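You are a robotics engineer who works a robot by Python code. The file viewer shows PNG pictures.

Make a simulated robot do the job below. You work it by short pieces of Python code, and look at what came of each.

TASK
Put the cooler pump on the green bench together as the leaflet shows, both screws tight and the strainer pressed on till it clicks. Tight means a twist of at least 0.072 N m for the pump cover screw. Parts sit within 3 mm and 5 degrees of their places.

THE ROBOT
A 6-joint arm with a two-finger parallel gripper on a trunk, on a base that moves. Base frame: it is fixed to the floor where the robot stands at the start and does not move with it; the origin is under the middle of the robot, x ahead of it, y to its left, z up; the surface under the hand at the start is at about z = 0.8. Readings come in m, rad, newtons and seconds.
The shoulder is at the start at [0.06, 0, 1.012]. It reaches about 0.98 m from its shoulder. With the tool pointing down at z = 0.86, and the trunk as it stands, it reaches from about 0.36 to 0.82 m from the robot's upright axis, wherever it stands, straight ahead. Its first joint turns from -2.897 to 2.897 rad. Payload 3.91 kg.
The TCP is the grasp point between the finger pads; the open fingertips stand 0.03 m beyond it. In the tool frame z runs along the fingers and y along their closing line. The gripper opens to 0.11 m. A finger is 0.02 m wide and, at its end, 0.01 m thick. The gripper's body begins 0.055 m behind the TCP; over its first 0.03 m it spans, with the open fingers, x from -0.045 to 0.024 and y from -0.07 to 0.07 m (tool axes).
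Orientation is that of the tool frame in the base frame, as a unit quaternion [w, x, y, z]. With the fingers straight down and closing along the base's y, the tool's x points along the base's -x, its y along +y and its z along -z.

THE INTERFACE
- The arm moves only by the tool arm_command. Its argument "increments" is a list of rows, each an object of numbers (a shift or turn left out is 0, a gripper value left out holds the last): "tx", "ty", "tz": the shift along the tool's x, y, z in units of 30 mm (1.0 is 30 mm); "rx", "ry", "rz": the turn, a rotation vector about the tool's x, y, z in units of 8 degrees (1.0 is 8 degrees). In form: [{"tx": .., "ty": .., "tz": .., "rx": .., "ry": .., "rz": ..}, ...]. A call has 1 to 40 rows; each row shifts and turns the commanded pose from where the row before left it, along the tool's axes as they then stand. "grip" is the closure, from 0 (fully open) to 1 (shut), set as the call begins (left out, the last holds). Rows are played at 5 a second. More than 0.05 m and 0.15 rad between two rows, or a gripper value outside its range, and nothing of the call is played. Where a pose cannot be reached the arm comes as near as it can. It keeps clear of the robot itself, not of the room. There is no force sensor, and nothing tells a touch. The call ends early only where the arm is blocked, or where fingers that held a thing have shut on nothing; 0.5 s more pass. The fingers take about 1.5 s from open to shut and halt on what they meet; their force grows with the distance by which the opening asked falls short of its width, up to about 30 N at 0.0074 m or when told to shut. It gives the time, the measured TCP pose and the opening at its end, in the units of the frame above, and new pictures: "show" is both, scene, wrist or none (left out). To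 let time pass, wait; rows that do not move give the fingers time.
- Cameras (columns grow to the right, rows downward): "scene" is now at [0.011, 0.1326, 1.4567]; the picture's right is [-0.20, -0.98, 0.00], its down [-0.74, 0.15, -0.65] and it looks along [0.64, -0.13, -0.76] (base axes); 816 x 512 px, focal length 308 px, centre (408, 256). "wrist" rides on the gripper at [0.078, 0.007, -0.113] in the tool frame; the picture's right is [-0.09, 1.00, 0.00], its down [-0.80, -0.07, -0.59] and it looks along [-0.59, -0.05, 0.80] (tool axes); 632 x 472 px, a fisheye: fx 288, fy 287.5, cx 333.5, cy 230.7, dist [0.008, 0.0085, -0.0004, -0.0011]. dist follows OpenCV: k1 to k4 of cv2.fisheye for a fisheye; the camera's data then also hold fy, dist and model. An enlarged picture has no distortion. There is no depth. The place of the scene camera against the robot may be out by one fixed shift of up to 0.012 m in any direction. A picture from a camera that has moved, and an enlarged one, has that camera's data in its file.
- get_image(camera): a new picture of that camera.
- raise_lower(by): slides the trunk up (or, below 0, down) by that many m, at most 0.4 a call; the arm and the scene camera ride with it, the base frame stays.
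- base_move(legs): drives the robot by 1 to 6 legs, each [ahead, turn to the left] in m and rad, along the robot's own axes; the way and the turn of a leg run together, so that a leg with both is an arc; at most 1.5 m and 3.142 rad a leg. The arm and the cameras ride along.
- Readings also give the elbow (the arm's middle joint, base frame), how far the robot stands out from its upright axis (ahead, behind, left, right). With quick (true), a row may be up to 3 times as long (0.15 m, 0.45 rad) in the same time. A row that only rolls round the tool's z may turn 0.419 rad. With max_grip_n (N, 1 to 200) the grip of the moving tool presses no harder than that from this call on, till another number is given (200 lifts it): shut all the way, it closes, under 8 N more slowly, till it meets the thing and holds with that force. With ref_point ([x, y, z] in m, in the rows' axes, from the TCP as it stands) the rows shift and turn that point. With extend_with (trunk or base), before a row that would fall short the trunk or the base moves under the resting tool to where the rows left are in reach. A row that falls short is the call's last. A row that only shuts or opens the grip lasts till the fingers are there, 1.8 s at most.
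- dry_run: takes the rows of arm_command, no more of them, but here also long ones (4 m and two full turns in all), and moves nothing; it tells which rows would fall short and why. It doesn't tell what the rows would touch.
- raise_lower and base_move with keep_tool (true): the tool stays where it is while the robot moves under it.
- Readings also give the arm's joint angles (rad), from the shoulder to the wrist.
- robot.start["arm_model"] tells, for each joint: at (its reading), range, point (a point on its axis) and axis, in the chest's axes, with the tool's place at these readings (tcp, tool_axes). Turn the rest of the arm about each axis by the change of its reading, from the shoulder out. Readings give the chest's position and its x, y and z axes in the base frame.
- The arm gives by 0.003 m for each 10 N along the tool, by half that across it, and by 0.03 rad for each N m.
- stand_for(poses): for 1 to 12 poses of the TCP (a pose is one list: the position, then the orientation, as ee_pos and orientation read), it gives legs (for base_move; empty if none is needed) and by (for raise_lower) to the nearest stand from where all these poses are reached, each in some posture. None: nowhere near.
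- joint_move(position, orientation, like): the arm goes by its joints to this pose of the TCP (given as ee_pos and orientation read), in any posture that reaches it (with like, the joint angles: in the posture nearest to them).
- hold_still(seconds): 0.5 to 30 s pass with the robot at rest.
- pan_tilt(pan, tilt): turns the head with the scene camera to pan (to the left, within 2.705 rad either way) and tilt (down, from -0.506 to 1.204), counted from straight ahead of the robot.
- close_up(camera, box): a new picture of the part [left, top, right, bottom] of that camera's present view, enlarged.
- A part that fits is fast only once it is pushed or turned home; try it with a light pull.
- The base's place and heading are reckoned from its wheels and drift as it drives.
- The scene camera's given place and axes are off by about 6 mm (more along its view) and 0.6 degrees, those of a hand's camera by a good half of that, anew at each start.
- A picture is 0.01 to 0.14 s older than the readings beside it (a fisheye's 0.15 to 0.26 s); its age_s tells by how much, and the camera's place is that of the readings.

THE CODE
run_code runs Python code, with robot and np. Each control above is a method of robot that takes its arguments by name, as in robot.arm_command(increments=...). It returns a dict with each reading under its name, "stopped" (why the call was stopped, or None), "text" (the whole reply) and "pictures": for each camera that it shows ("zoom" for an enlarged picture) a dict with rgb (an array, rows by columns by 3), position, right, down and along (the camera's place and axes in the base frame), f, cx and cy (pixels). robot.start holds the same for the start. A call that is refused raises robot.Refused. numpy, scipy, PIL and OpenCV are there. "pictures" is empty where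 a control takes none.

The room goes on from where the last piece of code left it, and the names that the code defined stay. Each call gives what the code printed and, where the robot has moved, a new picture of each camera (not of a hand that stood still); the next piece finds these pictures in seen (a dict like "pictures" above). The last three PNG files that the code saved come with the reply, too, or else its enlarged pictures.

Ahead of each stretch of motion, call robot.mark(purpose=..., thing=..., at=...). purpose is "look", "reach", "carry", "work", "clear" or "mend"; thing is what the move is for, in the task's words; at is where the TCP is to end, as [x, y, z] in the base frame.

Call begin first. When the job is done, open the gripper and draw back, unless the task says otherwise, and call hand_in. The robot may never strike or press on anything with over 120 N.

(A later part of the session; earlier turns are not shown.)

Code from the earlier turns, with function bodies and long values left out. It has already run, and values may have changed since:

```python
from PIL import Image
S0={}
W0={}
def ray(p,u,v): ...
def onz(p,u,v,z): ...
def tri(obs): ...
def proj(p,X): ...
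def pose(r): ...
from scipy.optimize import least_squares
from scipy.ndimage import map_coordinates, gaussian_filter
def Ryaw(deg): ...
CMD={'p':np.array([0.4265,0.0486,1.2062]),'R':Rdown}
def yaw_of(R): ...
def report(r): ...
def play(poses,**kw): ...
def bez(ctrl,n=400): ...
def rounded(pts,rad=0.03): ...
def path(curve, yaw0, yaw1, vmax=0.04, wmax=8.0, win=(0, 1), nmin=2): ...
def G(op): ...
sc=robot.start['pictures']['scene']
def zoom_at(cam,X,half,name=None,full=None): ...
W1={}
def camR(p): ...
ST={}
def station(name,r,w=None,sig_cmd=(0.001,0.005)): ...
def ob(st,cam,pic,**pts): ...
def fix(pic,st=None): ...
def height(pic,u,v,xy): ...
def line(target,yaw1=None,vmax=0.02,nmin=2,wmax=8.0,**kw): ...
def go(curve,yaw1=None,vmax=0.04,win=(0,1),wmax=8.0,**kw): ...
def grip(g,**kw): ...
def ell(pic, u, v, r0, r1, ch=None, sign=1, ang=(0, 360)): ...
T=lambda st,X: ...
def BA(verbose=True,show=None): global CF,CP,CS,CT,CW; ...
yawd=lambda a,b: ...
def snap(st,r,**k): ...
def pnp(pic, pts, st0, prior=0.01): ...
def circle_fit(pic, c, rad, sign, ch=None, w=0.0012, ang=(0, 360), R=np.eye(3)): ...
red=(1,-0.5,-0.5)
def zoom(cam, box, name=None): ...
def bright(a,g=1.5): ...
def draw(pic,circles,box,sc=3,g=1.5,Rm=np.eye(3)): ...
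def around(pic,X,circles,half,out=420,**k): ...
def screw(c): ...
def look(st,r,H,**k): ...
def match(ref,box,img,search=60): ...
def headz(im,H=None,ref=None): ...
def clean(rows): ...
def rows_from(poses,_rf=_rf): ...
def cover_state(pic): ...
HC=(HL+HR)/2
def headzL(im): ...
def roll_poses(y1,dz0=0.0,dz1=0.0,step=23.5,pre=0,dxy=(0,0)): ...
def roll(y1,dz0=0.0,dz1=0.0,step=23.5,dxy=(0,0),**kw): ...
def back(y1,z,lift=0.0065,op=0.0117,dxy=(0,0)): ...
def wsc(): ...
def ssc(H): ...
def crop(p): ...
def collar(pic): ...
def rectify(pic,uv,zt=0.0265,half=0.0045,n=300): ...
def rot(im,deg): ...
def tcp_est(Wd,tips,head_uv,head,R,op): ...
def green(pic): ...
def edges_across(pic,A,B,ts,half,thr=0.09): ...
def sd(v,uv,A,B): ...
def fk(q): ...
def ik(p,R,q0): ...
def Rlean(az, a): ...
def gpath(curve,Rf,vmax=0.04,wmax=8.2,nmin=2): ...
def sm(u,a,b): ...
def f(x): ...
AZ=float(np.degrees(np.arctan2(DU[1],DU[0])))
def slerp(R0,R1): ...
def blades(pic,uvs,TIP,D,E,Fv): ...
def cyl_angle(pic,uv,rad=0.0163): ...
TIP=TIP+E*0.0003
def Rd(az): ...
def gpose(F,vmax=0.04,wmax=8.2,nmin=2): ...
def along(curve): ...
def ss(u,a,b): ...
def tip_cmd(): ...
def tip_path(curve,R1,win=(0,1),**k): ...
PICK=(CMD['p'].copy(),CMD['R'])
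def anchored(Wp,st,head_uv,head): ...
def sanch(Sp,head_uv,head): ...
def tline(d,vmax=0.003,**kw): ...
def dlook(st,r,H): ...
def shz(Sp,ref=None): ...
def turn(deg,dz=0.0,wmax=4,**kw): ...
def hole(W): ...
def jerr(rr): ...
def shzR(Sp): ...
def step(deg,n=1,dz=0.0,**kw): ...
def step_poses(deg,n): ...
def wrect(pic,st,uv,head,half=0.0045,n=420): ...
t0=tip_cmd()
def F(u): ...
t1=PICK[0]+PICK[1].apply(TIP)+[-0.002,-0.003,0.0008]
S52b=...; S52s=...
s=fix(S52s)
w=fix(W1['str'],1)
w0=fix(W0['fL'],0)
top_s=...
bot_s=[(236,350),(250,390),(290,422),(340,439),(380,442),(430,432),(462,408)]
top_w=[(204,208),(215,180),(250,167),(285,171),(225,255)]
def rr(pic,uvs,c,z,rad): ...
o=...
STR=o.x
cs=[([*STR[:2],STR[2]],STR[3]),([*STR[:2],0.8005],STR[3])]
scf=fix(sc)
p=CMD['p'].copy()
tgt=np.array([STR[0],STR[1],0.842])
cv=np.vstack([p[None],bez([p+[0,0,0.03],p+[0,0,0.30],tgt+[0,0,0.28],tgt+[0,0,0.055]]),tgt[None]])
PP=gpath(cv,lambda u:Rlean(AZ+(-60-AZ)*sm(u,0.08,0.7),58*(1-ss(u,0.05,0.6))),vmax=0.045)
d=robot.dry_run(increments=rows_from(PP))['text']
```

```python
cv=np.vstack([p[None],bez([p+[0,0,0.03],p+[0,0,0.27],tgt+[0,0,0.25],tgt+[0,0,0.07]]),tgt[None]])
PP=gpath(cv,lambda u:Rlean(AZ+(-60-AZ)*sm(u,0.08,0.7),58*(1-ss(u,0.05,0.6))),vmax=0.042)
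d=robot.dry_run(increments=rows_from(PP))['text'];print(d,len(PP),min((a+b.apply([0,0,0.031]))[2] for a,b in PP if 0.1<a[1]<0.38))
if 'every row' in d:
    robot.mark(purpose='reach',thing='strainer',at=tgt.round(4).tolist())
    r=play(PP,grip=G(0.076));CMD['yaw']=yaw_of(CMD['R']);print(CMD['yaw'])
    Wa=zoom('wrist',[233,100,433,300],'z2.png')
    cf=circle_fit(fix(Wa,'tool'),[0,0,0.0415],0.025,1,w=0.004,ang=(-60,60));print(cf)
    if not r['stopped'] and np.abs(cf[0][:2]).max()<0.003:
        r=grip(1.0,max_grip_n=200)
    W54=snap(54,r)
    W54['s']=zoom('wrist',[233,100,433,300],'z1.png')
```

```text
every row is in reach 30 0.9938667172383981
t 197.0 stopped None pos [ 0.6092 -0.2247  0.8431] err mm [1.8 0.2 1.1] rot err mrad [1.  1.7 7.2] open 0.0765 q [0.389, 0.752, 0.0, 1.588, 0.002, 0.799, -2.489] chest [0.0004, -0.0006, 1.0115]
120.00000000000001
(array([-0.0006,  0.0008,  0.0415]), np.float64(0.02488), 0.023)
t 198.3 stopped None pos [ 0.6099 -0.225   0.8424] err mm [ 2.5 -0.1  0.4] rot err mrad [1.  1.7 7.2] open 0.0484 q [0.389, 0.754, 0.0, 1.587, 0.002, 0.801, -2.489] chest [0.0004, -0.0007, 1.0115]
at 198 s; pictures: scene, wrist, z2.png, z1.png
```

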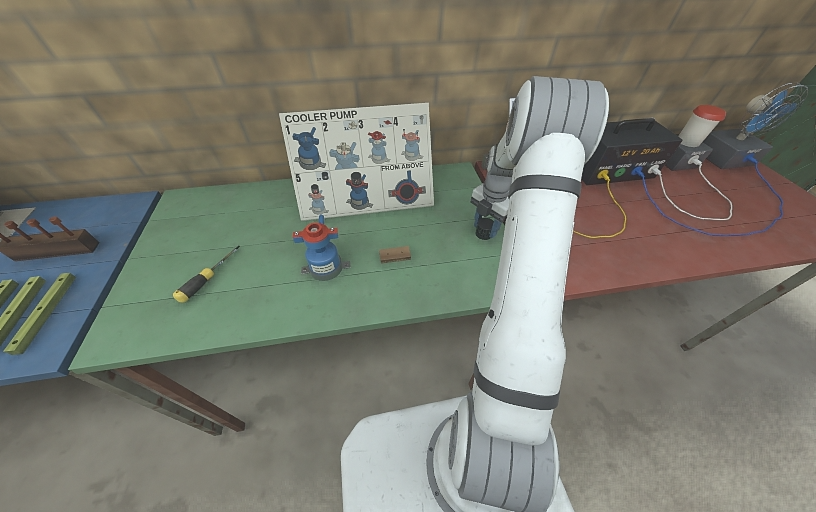

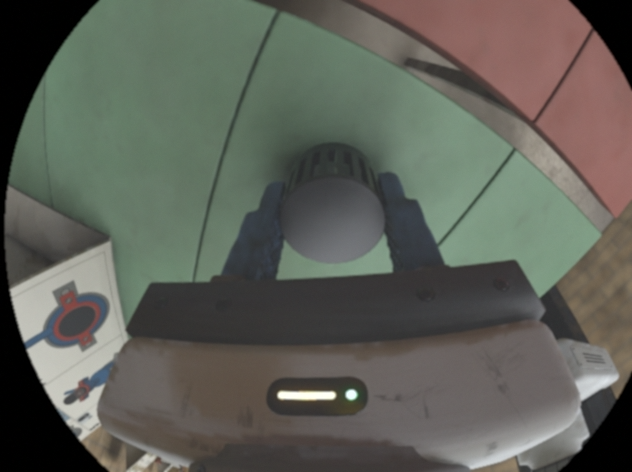

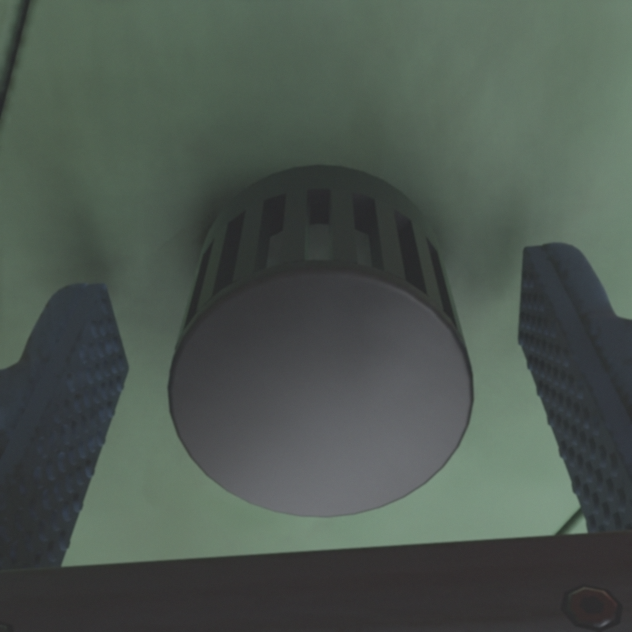

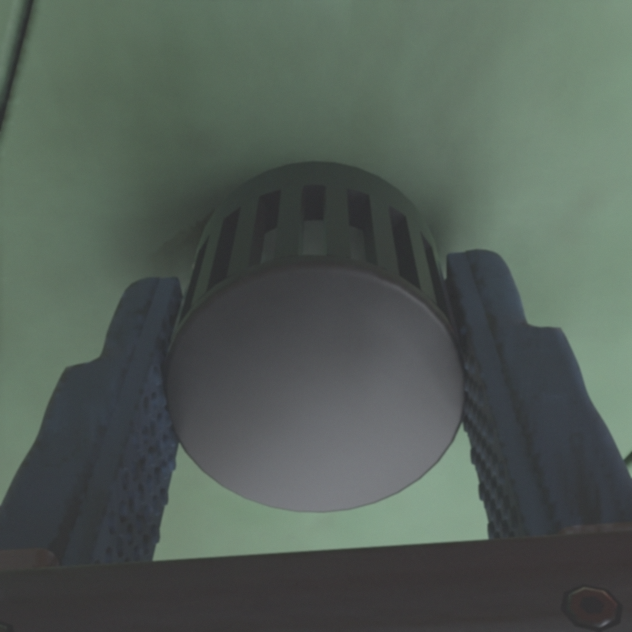

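```python
wt=fix(W54['s'],'tool');print(circle_fit(wt,[0,0,0.0415],0.025,1,w=0.002,ang=(-55,55)),circle_fit(wt,[0,0,-0.0012],0.025,1,w=0.002,ang=(110,250),ch=(-1,2,-1)))
COL=np.array([HC[0]+0.00047,HC[1]-0.00086,0.9503])
tgt=np.array([COL[0]-0.0003,COL[1],1.003]);p=CMD['p'].copy()
robot.mark(purpose='carry',thing='strainer',at=[float(COL[0]),float(COL[1]),0.9775])
cv=bez([p,p+[0,0,0.19],tgt+[0,-0.02,0.09],tgt])
print(np.array([a for a,b in path(cv,120,120)])[-7:])
r=go(cv)
W55=snap(55,r);S55={}
W55['s']=zoom('wrist',[223,80,443,300],'z1.png')
S55['s']=zoom_at('scene',HC+[0,0,0.02],25,'z2.png')
```

```text
(array([0.0001, 0.    , 0.0415]), np.float64(0.02484), 0.035) (array([ 0.0005,  0.0001, -0.0012]), np.float64(0.02436), 0.034)
[[0.5793 0.0892 1.0421]
 [0.5759 0.1286 1.0438]
 [0.5725 0.168  1.0416]
 [0.5695 0.2045 1.0337]
 [0.5676 0.2286 1.021 ]
 [0.567  0.2386 1.0082]
 [0.567  0.2403 1.003 ]]
t 202.4 stopped None pos [0.568  0.2403 1.0018] err mm [ 1.  -0.  -1.2] rot err mrad [1.  1.7 7.2] open 0.0484 q [-0.442, 0.48, 0.0, 1.585, 0.0, 1.077, -1.658] chest [0.0006, -0.0006, 1.0115]
at 202 s; pictures: scene, wrist, z1.png, z2.png
```

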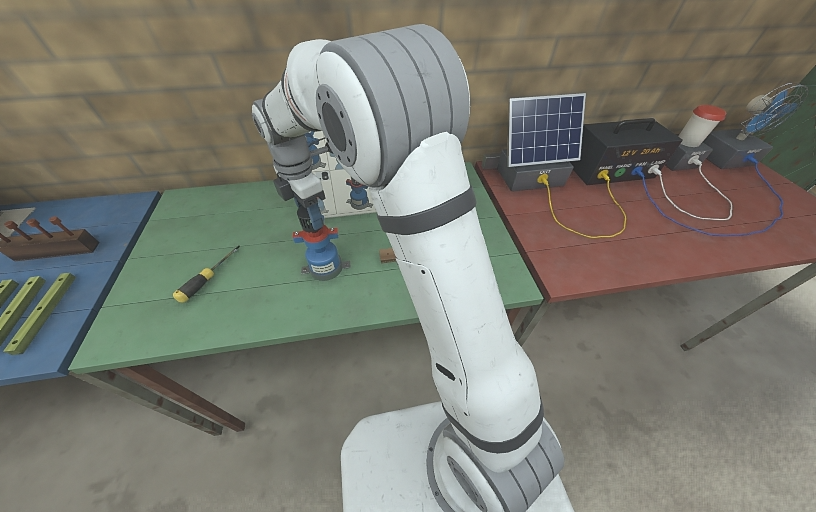

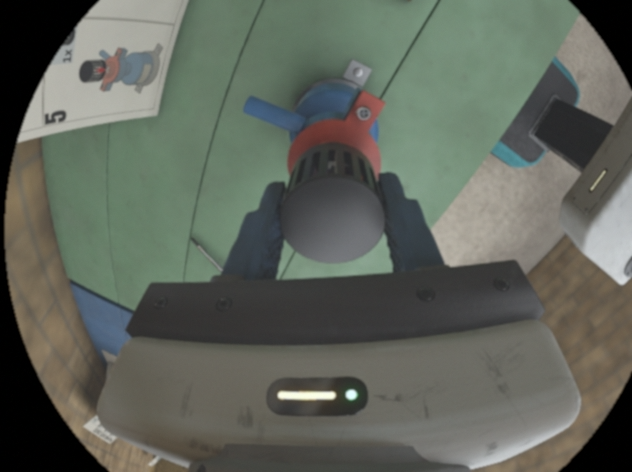

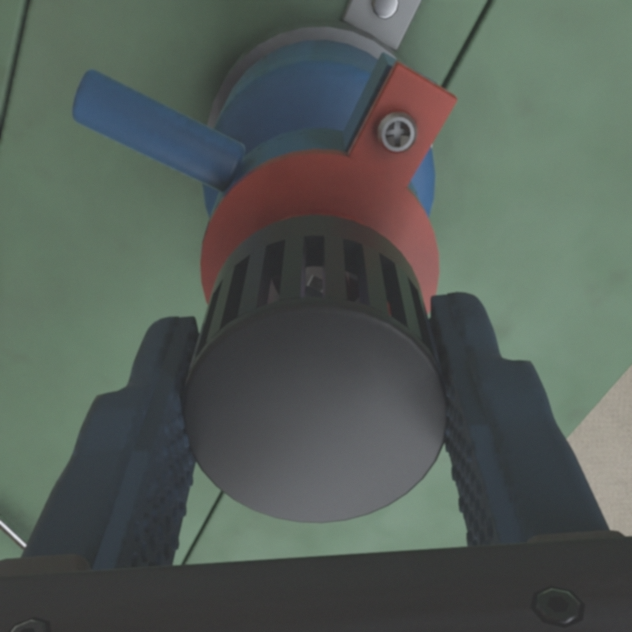

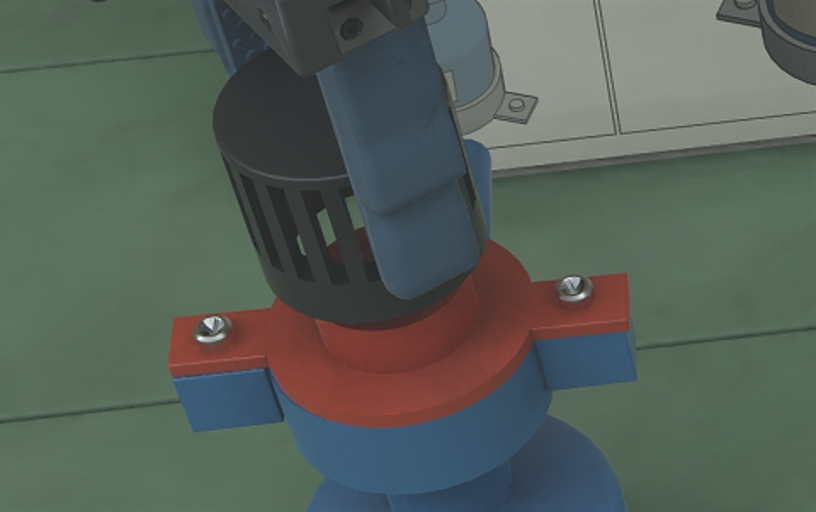

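```python
s=fix(S55['s']);wt=fix(W55['s'],'tool');Rm=ST[55]['R'].as_matrix()
pl=circle_fit(fix(S52b),[COL[0],COL[1],0.9359],0.030,-1,w=0.002,ch=red,ang=(-70,-22));print('plate (scene, far right arc)',pl, collar(S52b))
def cfix(pic,c,rad,sign,ch,angs,w=0.002):
    im=pic['rgb'].astype(float);g=gaussian_filter(im@np.array(ch,float),0.8);rs=np.linspace(rad-w,rad+w,161);pts=[]
    for a in np.radians(angs):
        e=np.array([np.cos(a),np.sin(a),0]);uv=proj(pic,np.array(c)+rs[:,None]*e)
        pr=map_coordinates(g,[uv[:,1],uv[:,0]],order=3,mode='nearest');k=np.argmax(sign*np.gradient(pr));pts.append(rs[k]*e[:2])
    pts=np.array(pts);o=least_squares(lambda x:(np.linalg.norm(pts-x[:2],axis=1)-x[2])*1e4,[0,0,rad],loss='cauchy',x_scale=1e-3)
    return np.array(c)+np.r_[o.x[:2],0],round(o.x[2],5)
sb,rb=cfix(wt,[0,0,0.0415],0.0249,1,red,np.arange(-62,63,3));print(sb,rb)
for zb_ in (0.9595,0.9605,0.9615,0.9625):
    a,ra=cfix(s,[COL[0],COL[1],zb_],0.0249,1,red,np.r_[np.arange(112,205,3),np.arange(205,262,3)])
    b,rb_=cfix(wt,[0,0,0.0415+zb_-0.9359],0.030,-1,red,np.r_[np.arange(-108,-10,3),np.arange(54,115,3)])
    print(zb_,'scene',((a-COL)[:2]*1000).round(2),ra,'wrist',((Rm@(sb-b))[:2]*1000).round(2),rb_)
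```

```text
plate (scene, far right arc) (array([0.5682, 0.2405, 0.9359]), np.float64(0.03096), 0.025) (array([ 1.03, -0.62]), 0.026)
[0.0003 0.     0.0415] 0.0247
0.9595 scene [0.75 0.68] 0.02486 wrist [0.35 0.66] 0.0308
0.9605 scene [-0.33  0.46] 0.02482 wrist [0.53 0.25] 0.03097
0.9615 scene [-1.38  0.23] 0.0248 wrist [ 0.71 -0.14] 0.03115
0.9625 scene [-2.07  0.07] 0.02496 wrist [ 0.88 -0.52] 0.03131
at 202 s; pictures: none, as the robot has not moved
```

```python
COL=COL+[0.00056,0.00024,0]
def slook(st,r):
    W=snap(st,r);ST.pop(st);W['s']=zoom('wrist',[223,80,443,300]);W['S']=zoom_at('scene',HC+[0,0,0.02],25)
    im=np.zeros((632,632+816,3),np.uint8);im[:,:632]=W['s']['rgb'];im[:512,632:]=W['S']['rgb'];Image.fromarray(bright(im,1.3)).save('z1.png')
    d0,q0=match(S55['s']['rgb'],(160,300,262,440),W['S']['rgb'],10)
    d,q=match(S55['s']['rgb'],(222,150,340,235),W['S']['rgb'],110);s=fix(W['S'])
    X=onz(s,281,178,0.960+0.043);z=height(s,*(np.array([281,178])+d-d0),X)
    print('strainer bottom z',round(z-0.043,4),d.round(1),d0.round(1),q,'slip in hand',match(W55['s']['rgb'],(260,225,380,315),W['s']['rgb'],25))
    return W
p=CMD['p'].copy();d=np.array([-0.0002,-0.0005,-0.017])
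r=go(rounded([p,p+[d[0],d[1],-0.005],p+d],0.002),vmax=0.004)
W56=slook(56,r)
```

```text
t 204.2 stopped None pos [0.5676 0.2398 0.9854] err mm [ 0.8 -0.  -0.6] rot err mrad [2.  3.5 7.2] open 0.0484 q [-0.44, 0.496, 0.0, 1.609, 0.002, 1.037, -1.66] chest [0.0004, -0.0006, 1.0115]
strainer bottom z 0.9427 [25.4 57.8] [ 0.2 -0.2] 0.872 slip in hand (array([ 0.2556, -0.0314]), 0.717)
at 204 s; pictures: scene, wrist, z1.png
```

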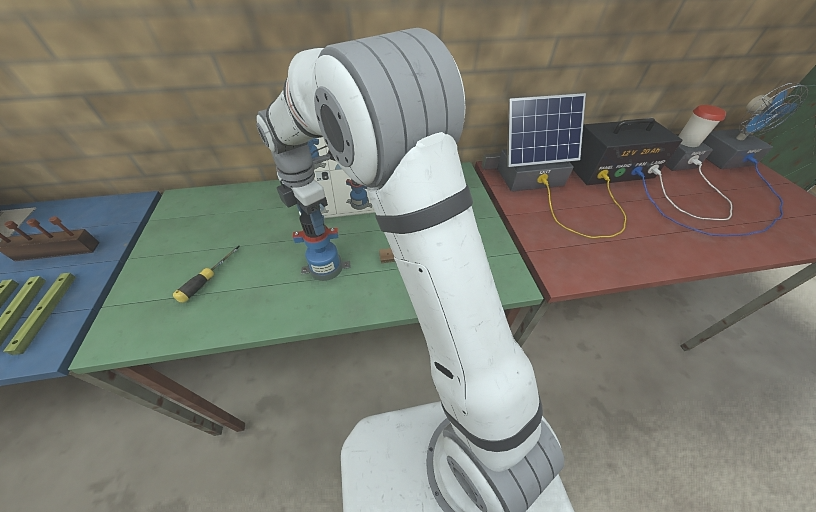

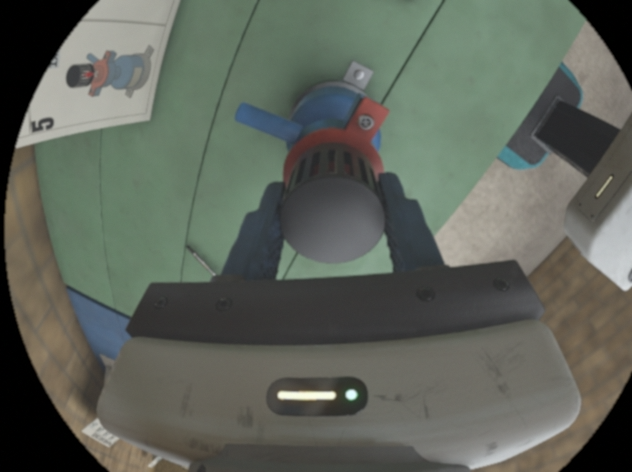

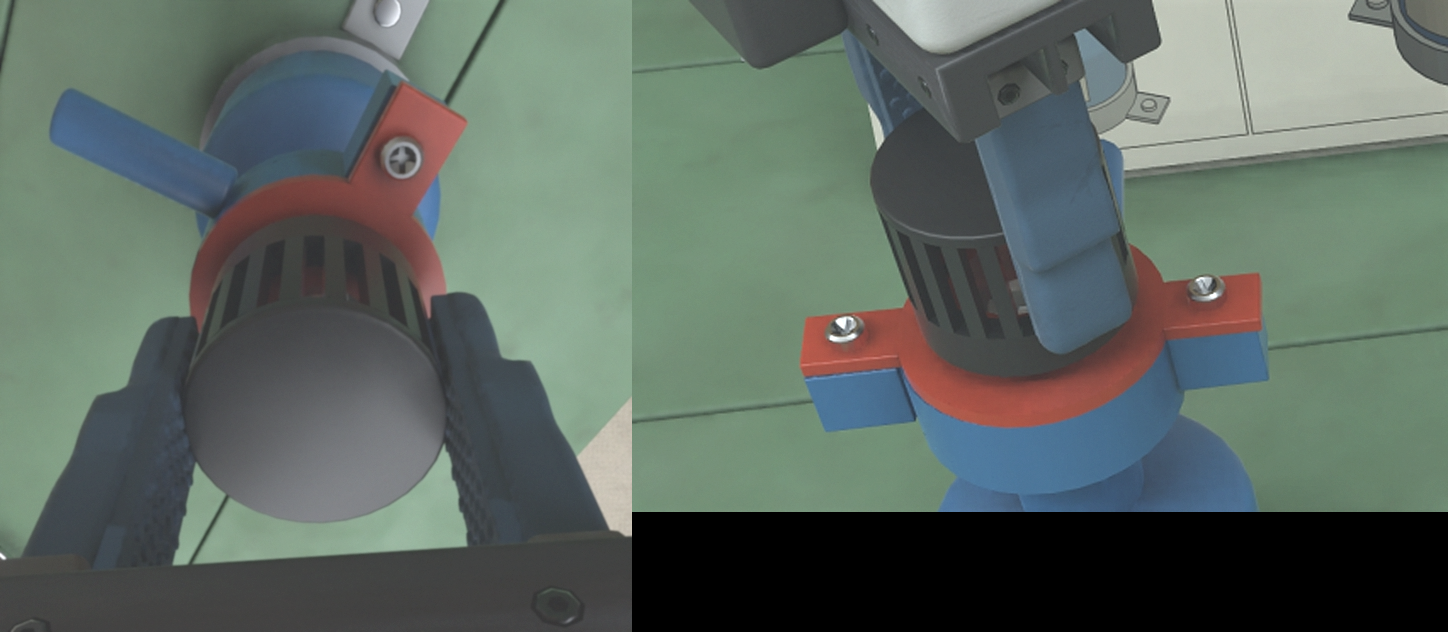

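```python
robot.mark(purpose='work',thing='strainer',at=[float(COL[0]),float(COL[1]),0.978])
r=line(CMD['p']+[0,0,-0.013],vmax=0.003)
W57=slook(57,r)
```

```text
t 205.7 stopped None pos [0.5676 0.2402 0.9798] err mm [0.8 0.4 6.8] rot err mrad [ 1.7 -1.   7.2] open 0.0484 q [-0.442, 0.503, 0.0, 1.616, 0.0, 1.021, -1.658] chest [0.0, -0.0009, 1.0136]
strainer bottom z 0.9364 [29.5 80.1] [-0.3  0.4] 0.817 slip in hand (array([0.0671, 0.1016]), 0.692)
at 206 s; pictures: scene, wrist, z1.png
```

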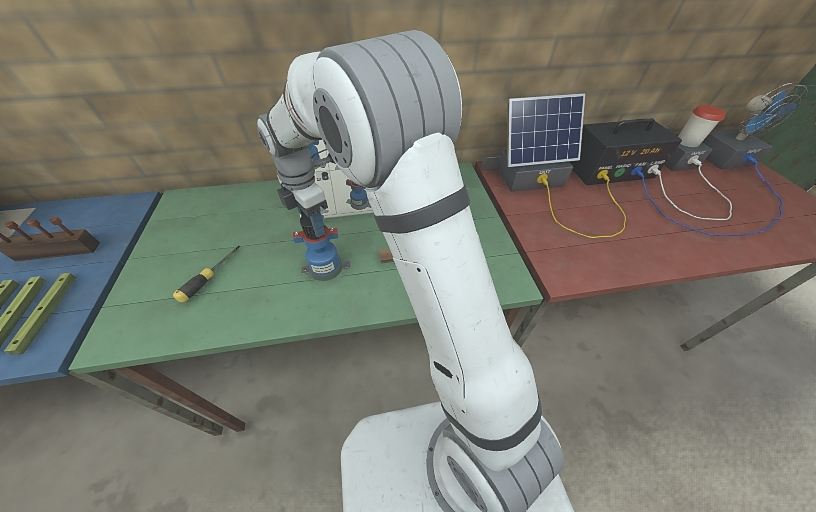

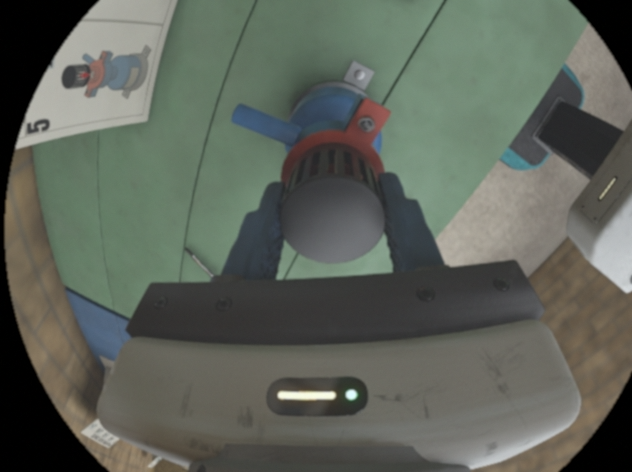

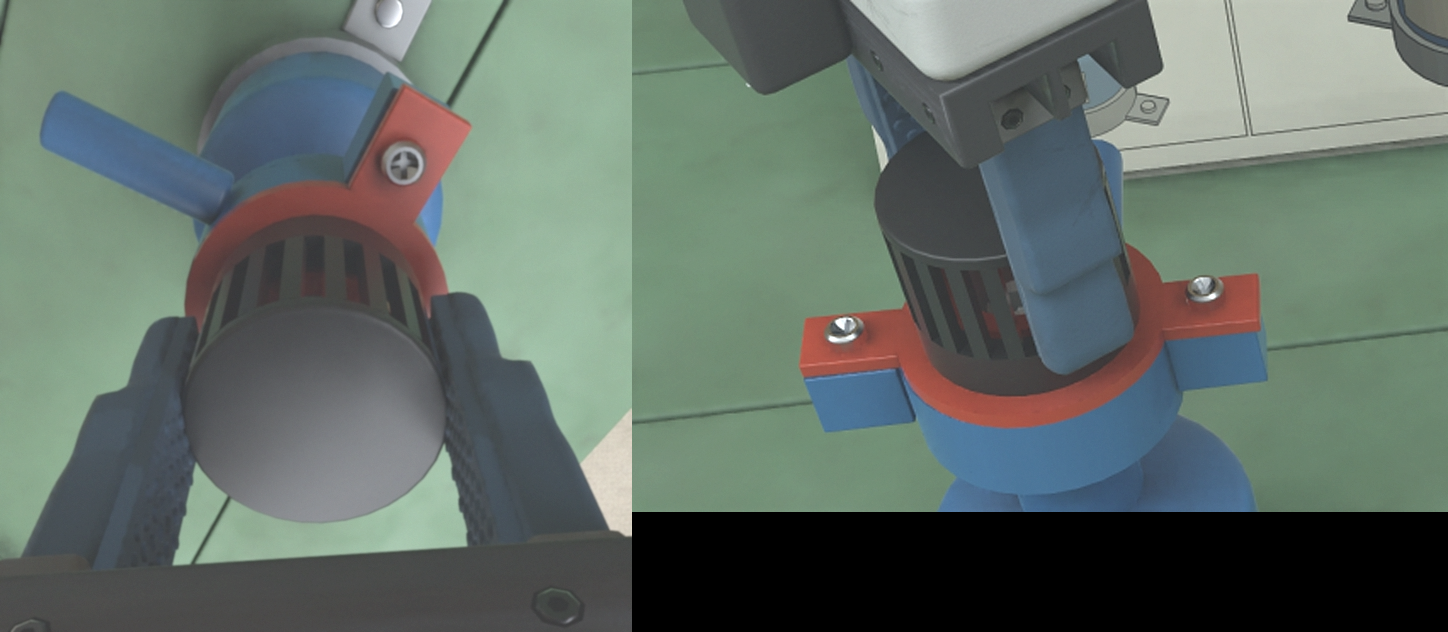

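```python
def seat(W):
    s=fix(W['S']);wt=fix(W['s'],'tool');d0,q0=match(S55['s']['rgb'],(160,300,262,440),W['S']['rgb'],10);s['cx']+=d0[0];s['cy']+=d0[1]
    for zb_ in (0.9355,0.9365,0.9375):
        a,ra=cfix(s,[COL[0],COL[1],zb_],0.0249,1,red,np.arange(112,262,3))
        b,rb_=cfix(wt,[0,0,0.0415+zb_-0.9359],0.031,-1,red,np.r_[np.arange(-85,-10,3),np.arange(54,85,3)])
        print(zb_,'scene',((a-COL)[:2]*1000).round(2),ra,'wrist',((Rm@(sb-b))[:2]*1000).round(2),rb_)
seat(W57)
r=line(np.r_[CMD['p'][:2],0.9812],vmax=0.004)
W58=slook(58,r)
```

```text
0.9355 scene [0.89 0.18] 0.02501 wrist [-0.65  1.48] 0.03013
0.9365 scene [-0.23 -0.01] 0.02489 wrist [-0.44  1.03] 0.03033
0.9375 scene [-1.27 -0.24] 0.02485 wrist [-0.25  0.61] 0.03052
t 206.9 stopped None pos [0.5677 0.2402 0.9798] err mm [ 0.9  0.4 -1.4] rot err mrad [1.  1.7 7.2] open 0.0484 q [-0.442, 0.501, 0.0, 1.618, 0.0, 1.023, -1.658] chest [0.0009, -0.0003, 1.0131]
strainer bottom z 0.9365 [29.9 78.7] [-0.1 -0.5] 0.822 slip in hand (array([0.1358, 0.1212]), 0.701)
at 207 s; pictures: scene, wrist, z1.png
```

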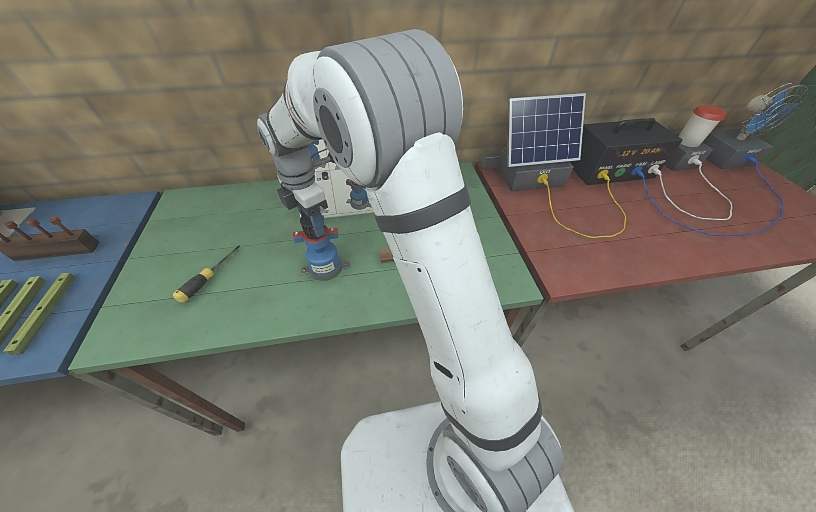

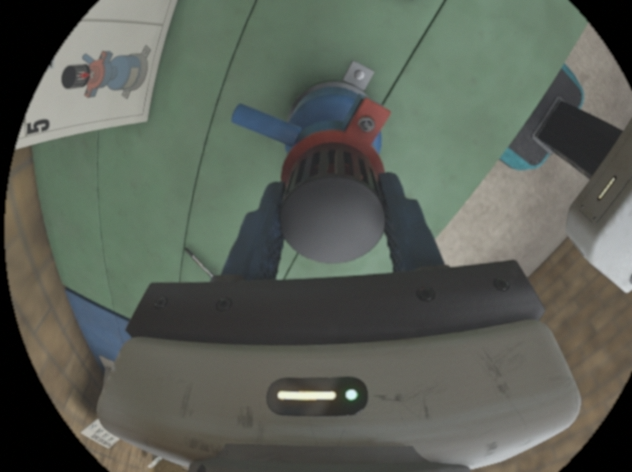

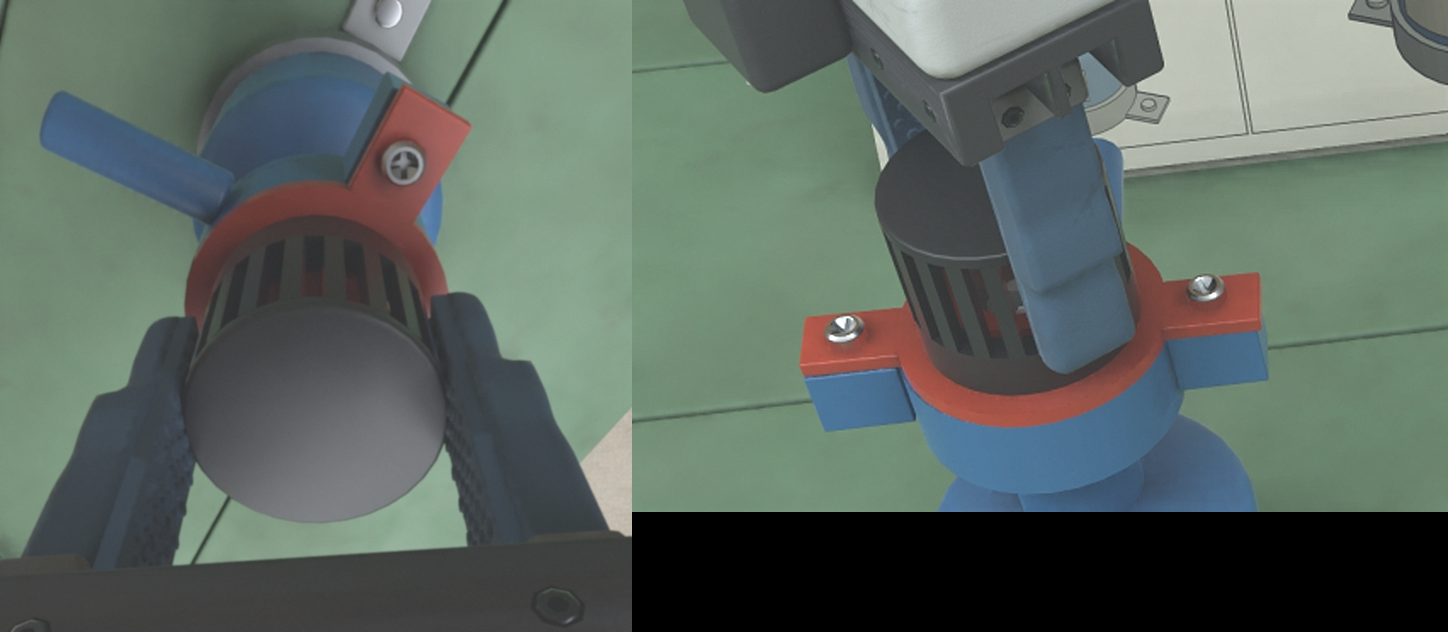

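```python
r=line(np.r_[CMD['p'][:2],0.9824],vmax=0.004)
r=robot.hold_still(seconds=0.5);report(r)
W59=slook(59,r)
print(match(W57['s']['rgb'],(370,80,480,200),W59['s']['rgb'],15))
```

```text
t 207.3 stopped None pos [0.5677 0.2402 0.9798] err mm [ 0.9  0.4 -2.6] rot err mrad [2.  3.5 7.2] open 0.0484 q [-0.442, 0.499, 0.0, 1.618, 0.002, 1.023, -1.66] chest [0.001, -0.0002, 1.0132]
t 207.8 stopped None pos [0.5677 0.2402 0.9798] err mm [ 0.9  0.4 -2.6] rot err mrad [2.7 0.7 7.2] open 0.0484 q [-0.44, 0.499, 0.0, 1.62, 0.002, 1.021, -1.66] chest [0.0011, 0.0, 1.0133]
strainer bottom z 0.9366 [31.3 78.5] [ 1.  -0.4] 0.825 slip in hand (array([0.1039, 0.1553]), 0.704)
(array([-0.1139, -0.0399]), 0.998)
at 208 s; pictures: scene, wrist, z1.png
```

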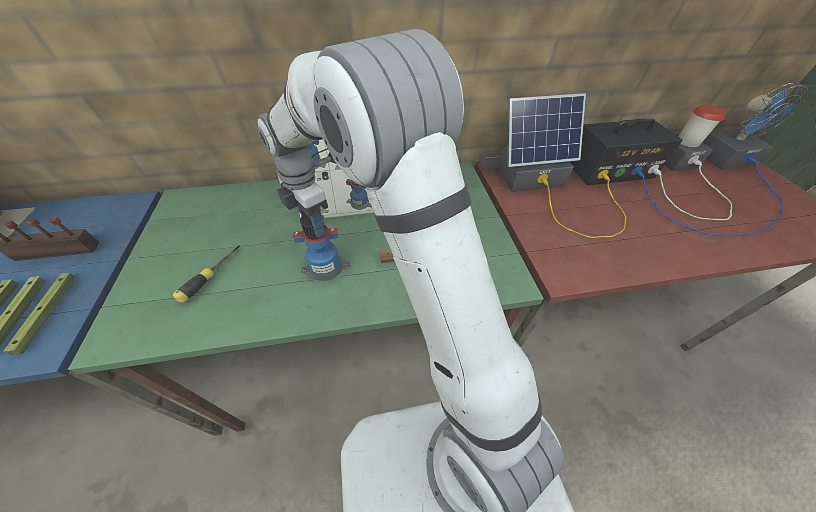

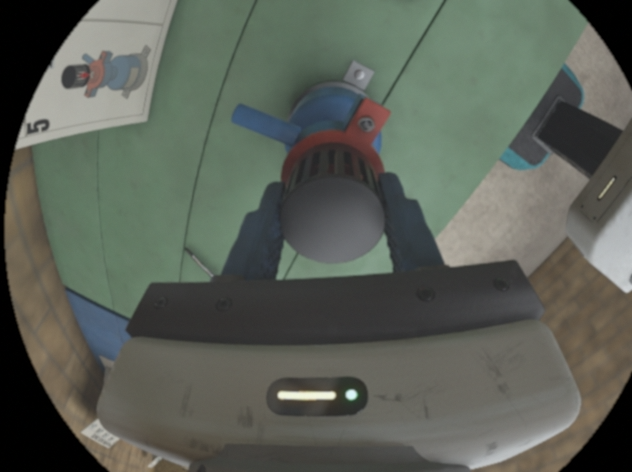

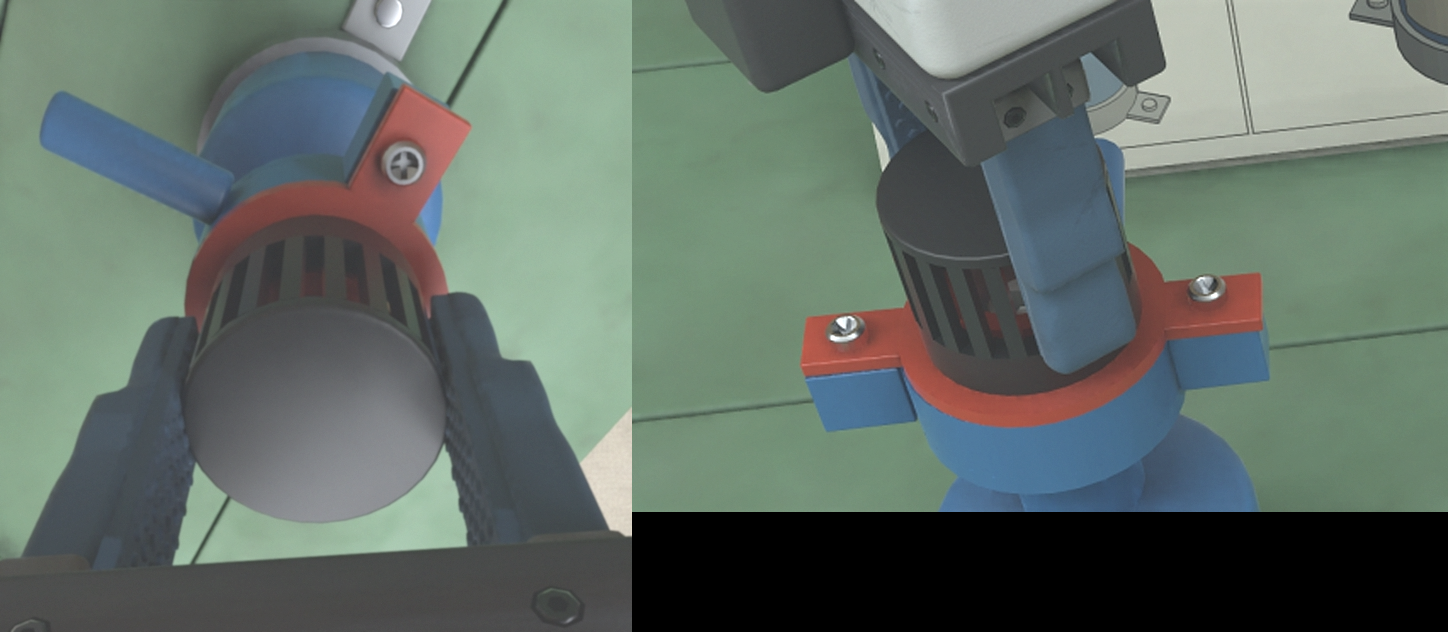

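```python
p=CMD['p'].copy();tgt=p+[-0.04,-0.02,0.15]
robot.mark(purpose='clear',thing='strainer',at=tgt.round(4).tolist())
r=grip(G(0.062))
r=go(np.vstack([p[None],bez([p+[0,0,0.05],p+[0,0,0.11],tgt])]),vmax=0.03,grip=0.0)
SF=zoom_at('scene',HC+[0,0,0.02],25,'z1.png')
WF=zoom_at('wrist',HC+[0,0,0.02],60,'z2.png')
SDf=zoom('scene',[160,235,250,310]);Image.fromarray(np.hstack([S0['drv']['rgb'][:,130:690],SDf['rgb'][:,130:690]])).save('z3.png')
s=fix(SF);d0,q0=match(S55['s']['rgb'],(160,300,262,440),SF['rgb'],10);s['cx']+=d0[0];s['cy']+=d0[1]
a,ra=cfix(s,[COL[0],COL[1],0.9362],0.0249,1,red,np.arange(112,262,3));print('bottom',((a-COL)[:2]*1000).round(2),ra)
a,ra=cfix(s,[COL[0],COL[1],0.9792],0.0246,1,(1,1,1),np.arange(-60,85,3));print('top',((a-COL)[:2]*1000).round(2),ra)
```

```text
t 208.6 stopped None pos [0.5686 0.2381 0.9814] err mm [ 1.8 -1.7 -1. ] rot err mrad [2.7 0.7 7.2] open 0.0623 q [-0.44, 0.497, 0.0, 1.618, 0.002, 1.026, -1.662] chest [0.0008, -0.0004, 1.0133]
t 210.6 stopped None pos [0.5265 0.2197 1.1315] err mm [-0.3 -0.1 -0.9] rot err mrad [2.7 0.7 7.2] open 0.1096 q [-0.438, 0.281, 0.0, 1.525, 0.002, 1.335, -1.662] chest [0.0008, -0.0004, 1.0133]
bottom [ 0.14 -0.03] 0.02498
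top [-0.1 -0.1] 0.02468
at 211 s; pictures: scene, wrist, z1.png, z2.png, z3.png
```

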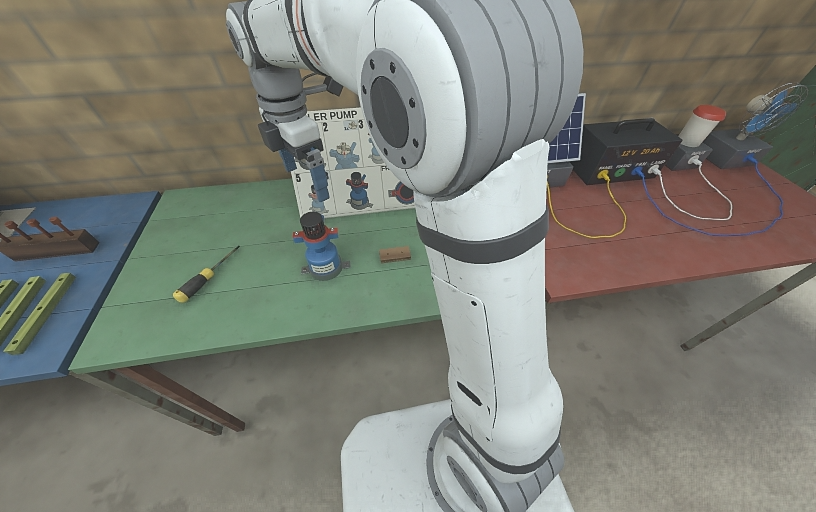

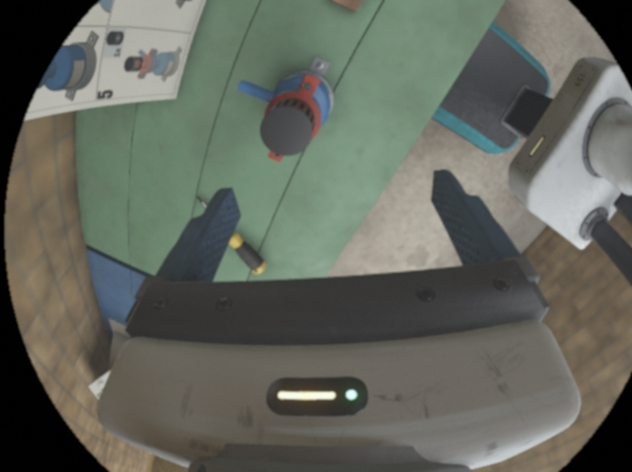

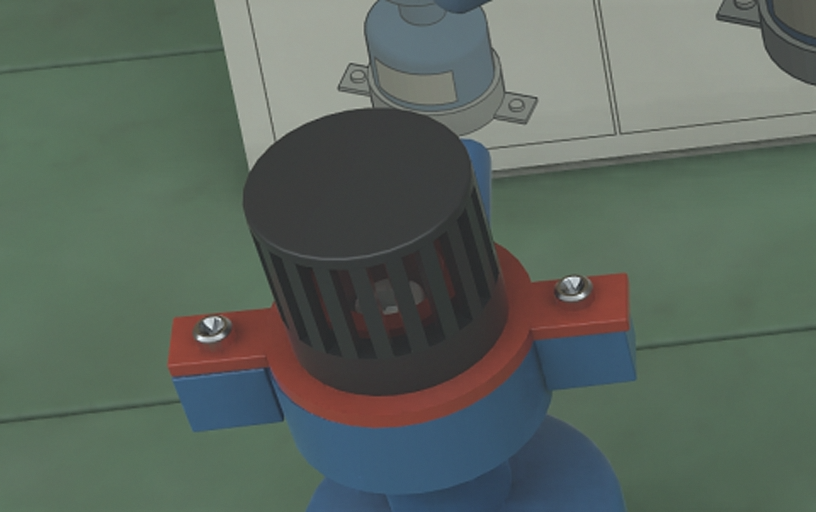

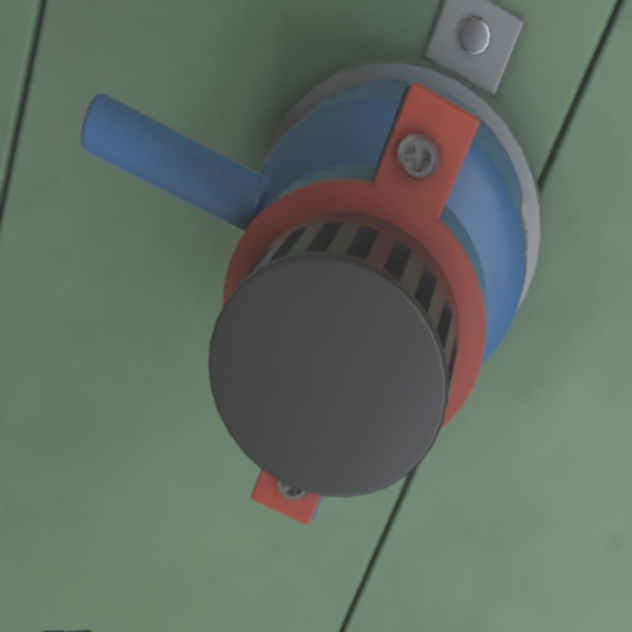

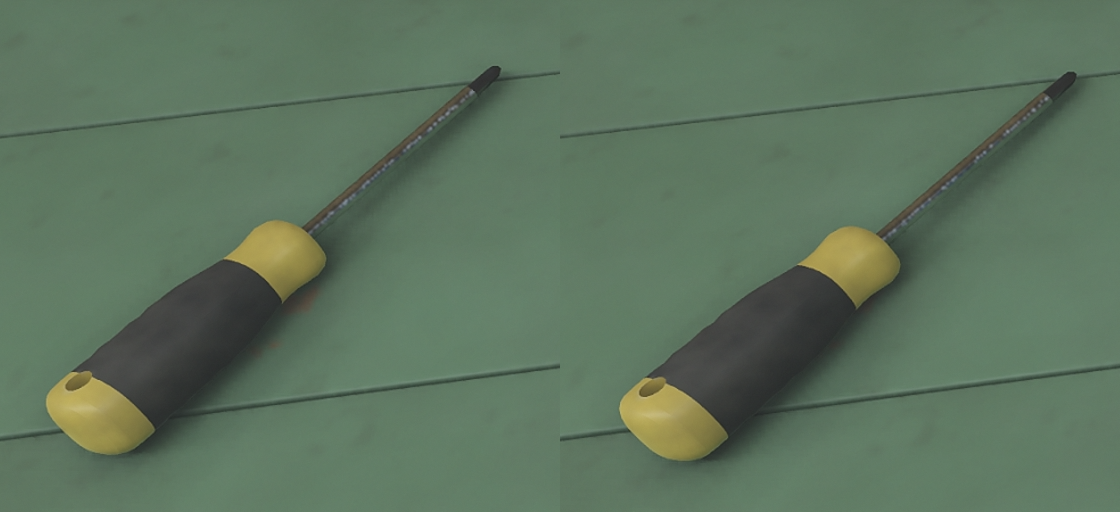

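Request:
hand_in()

```text
Handed in.
```

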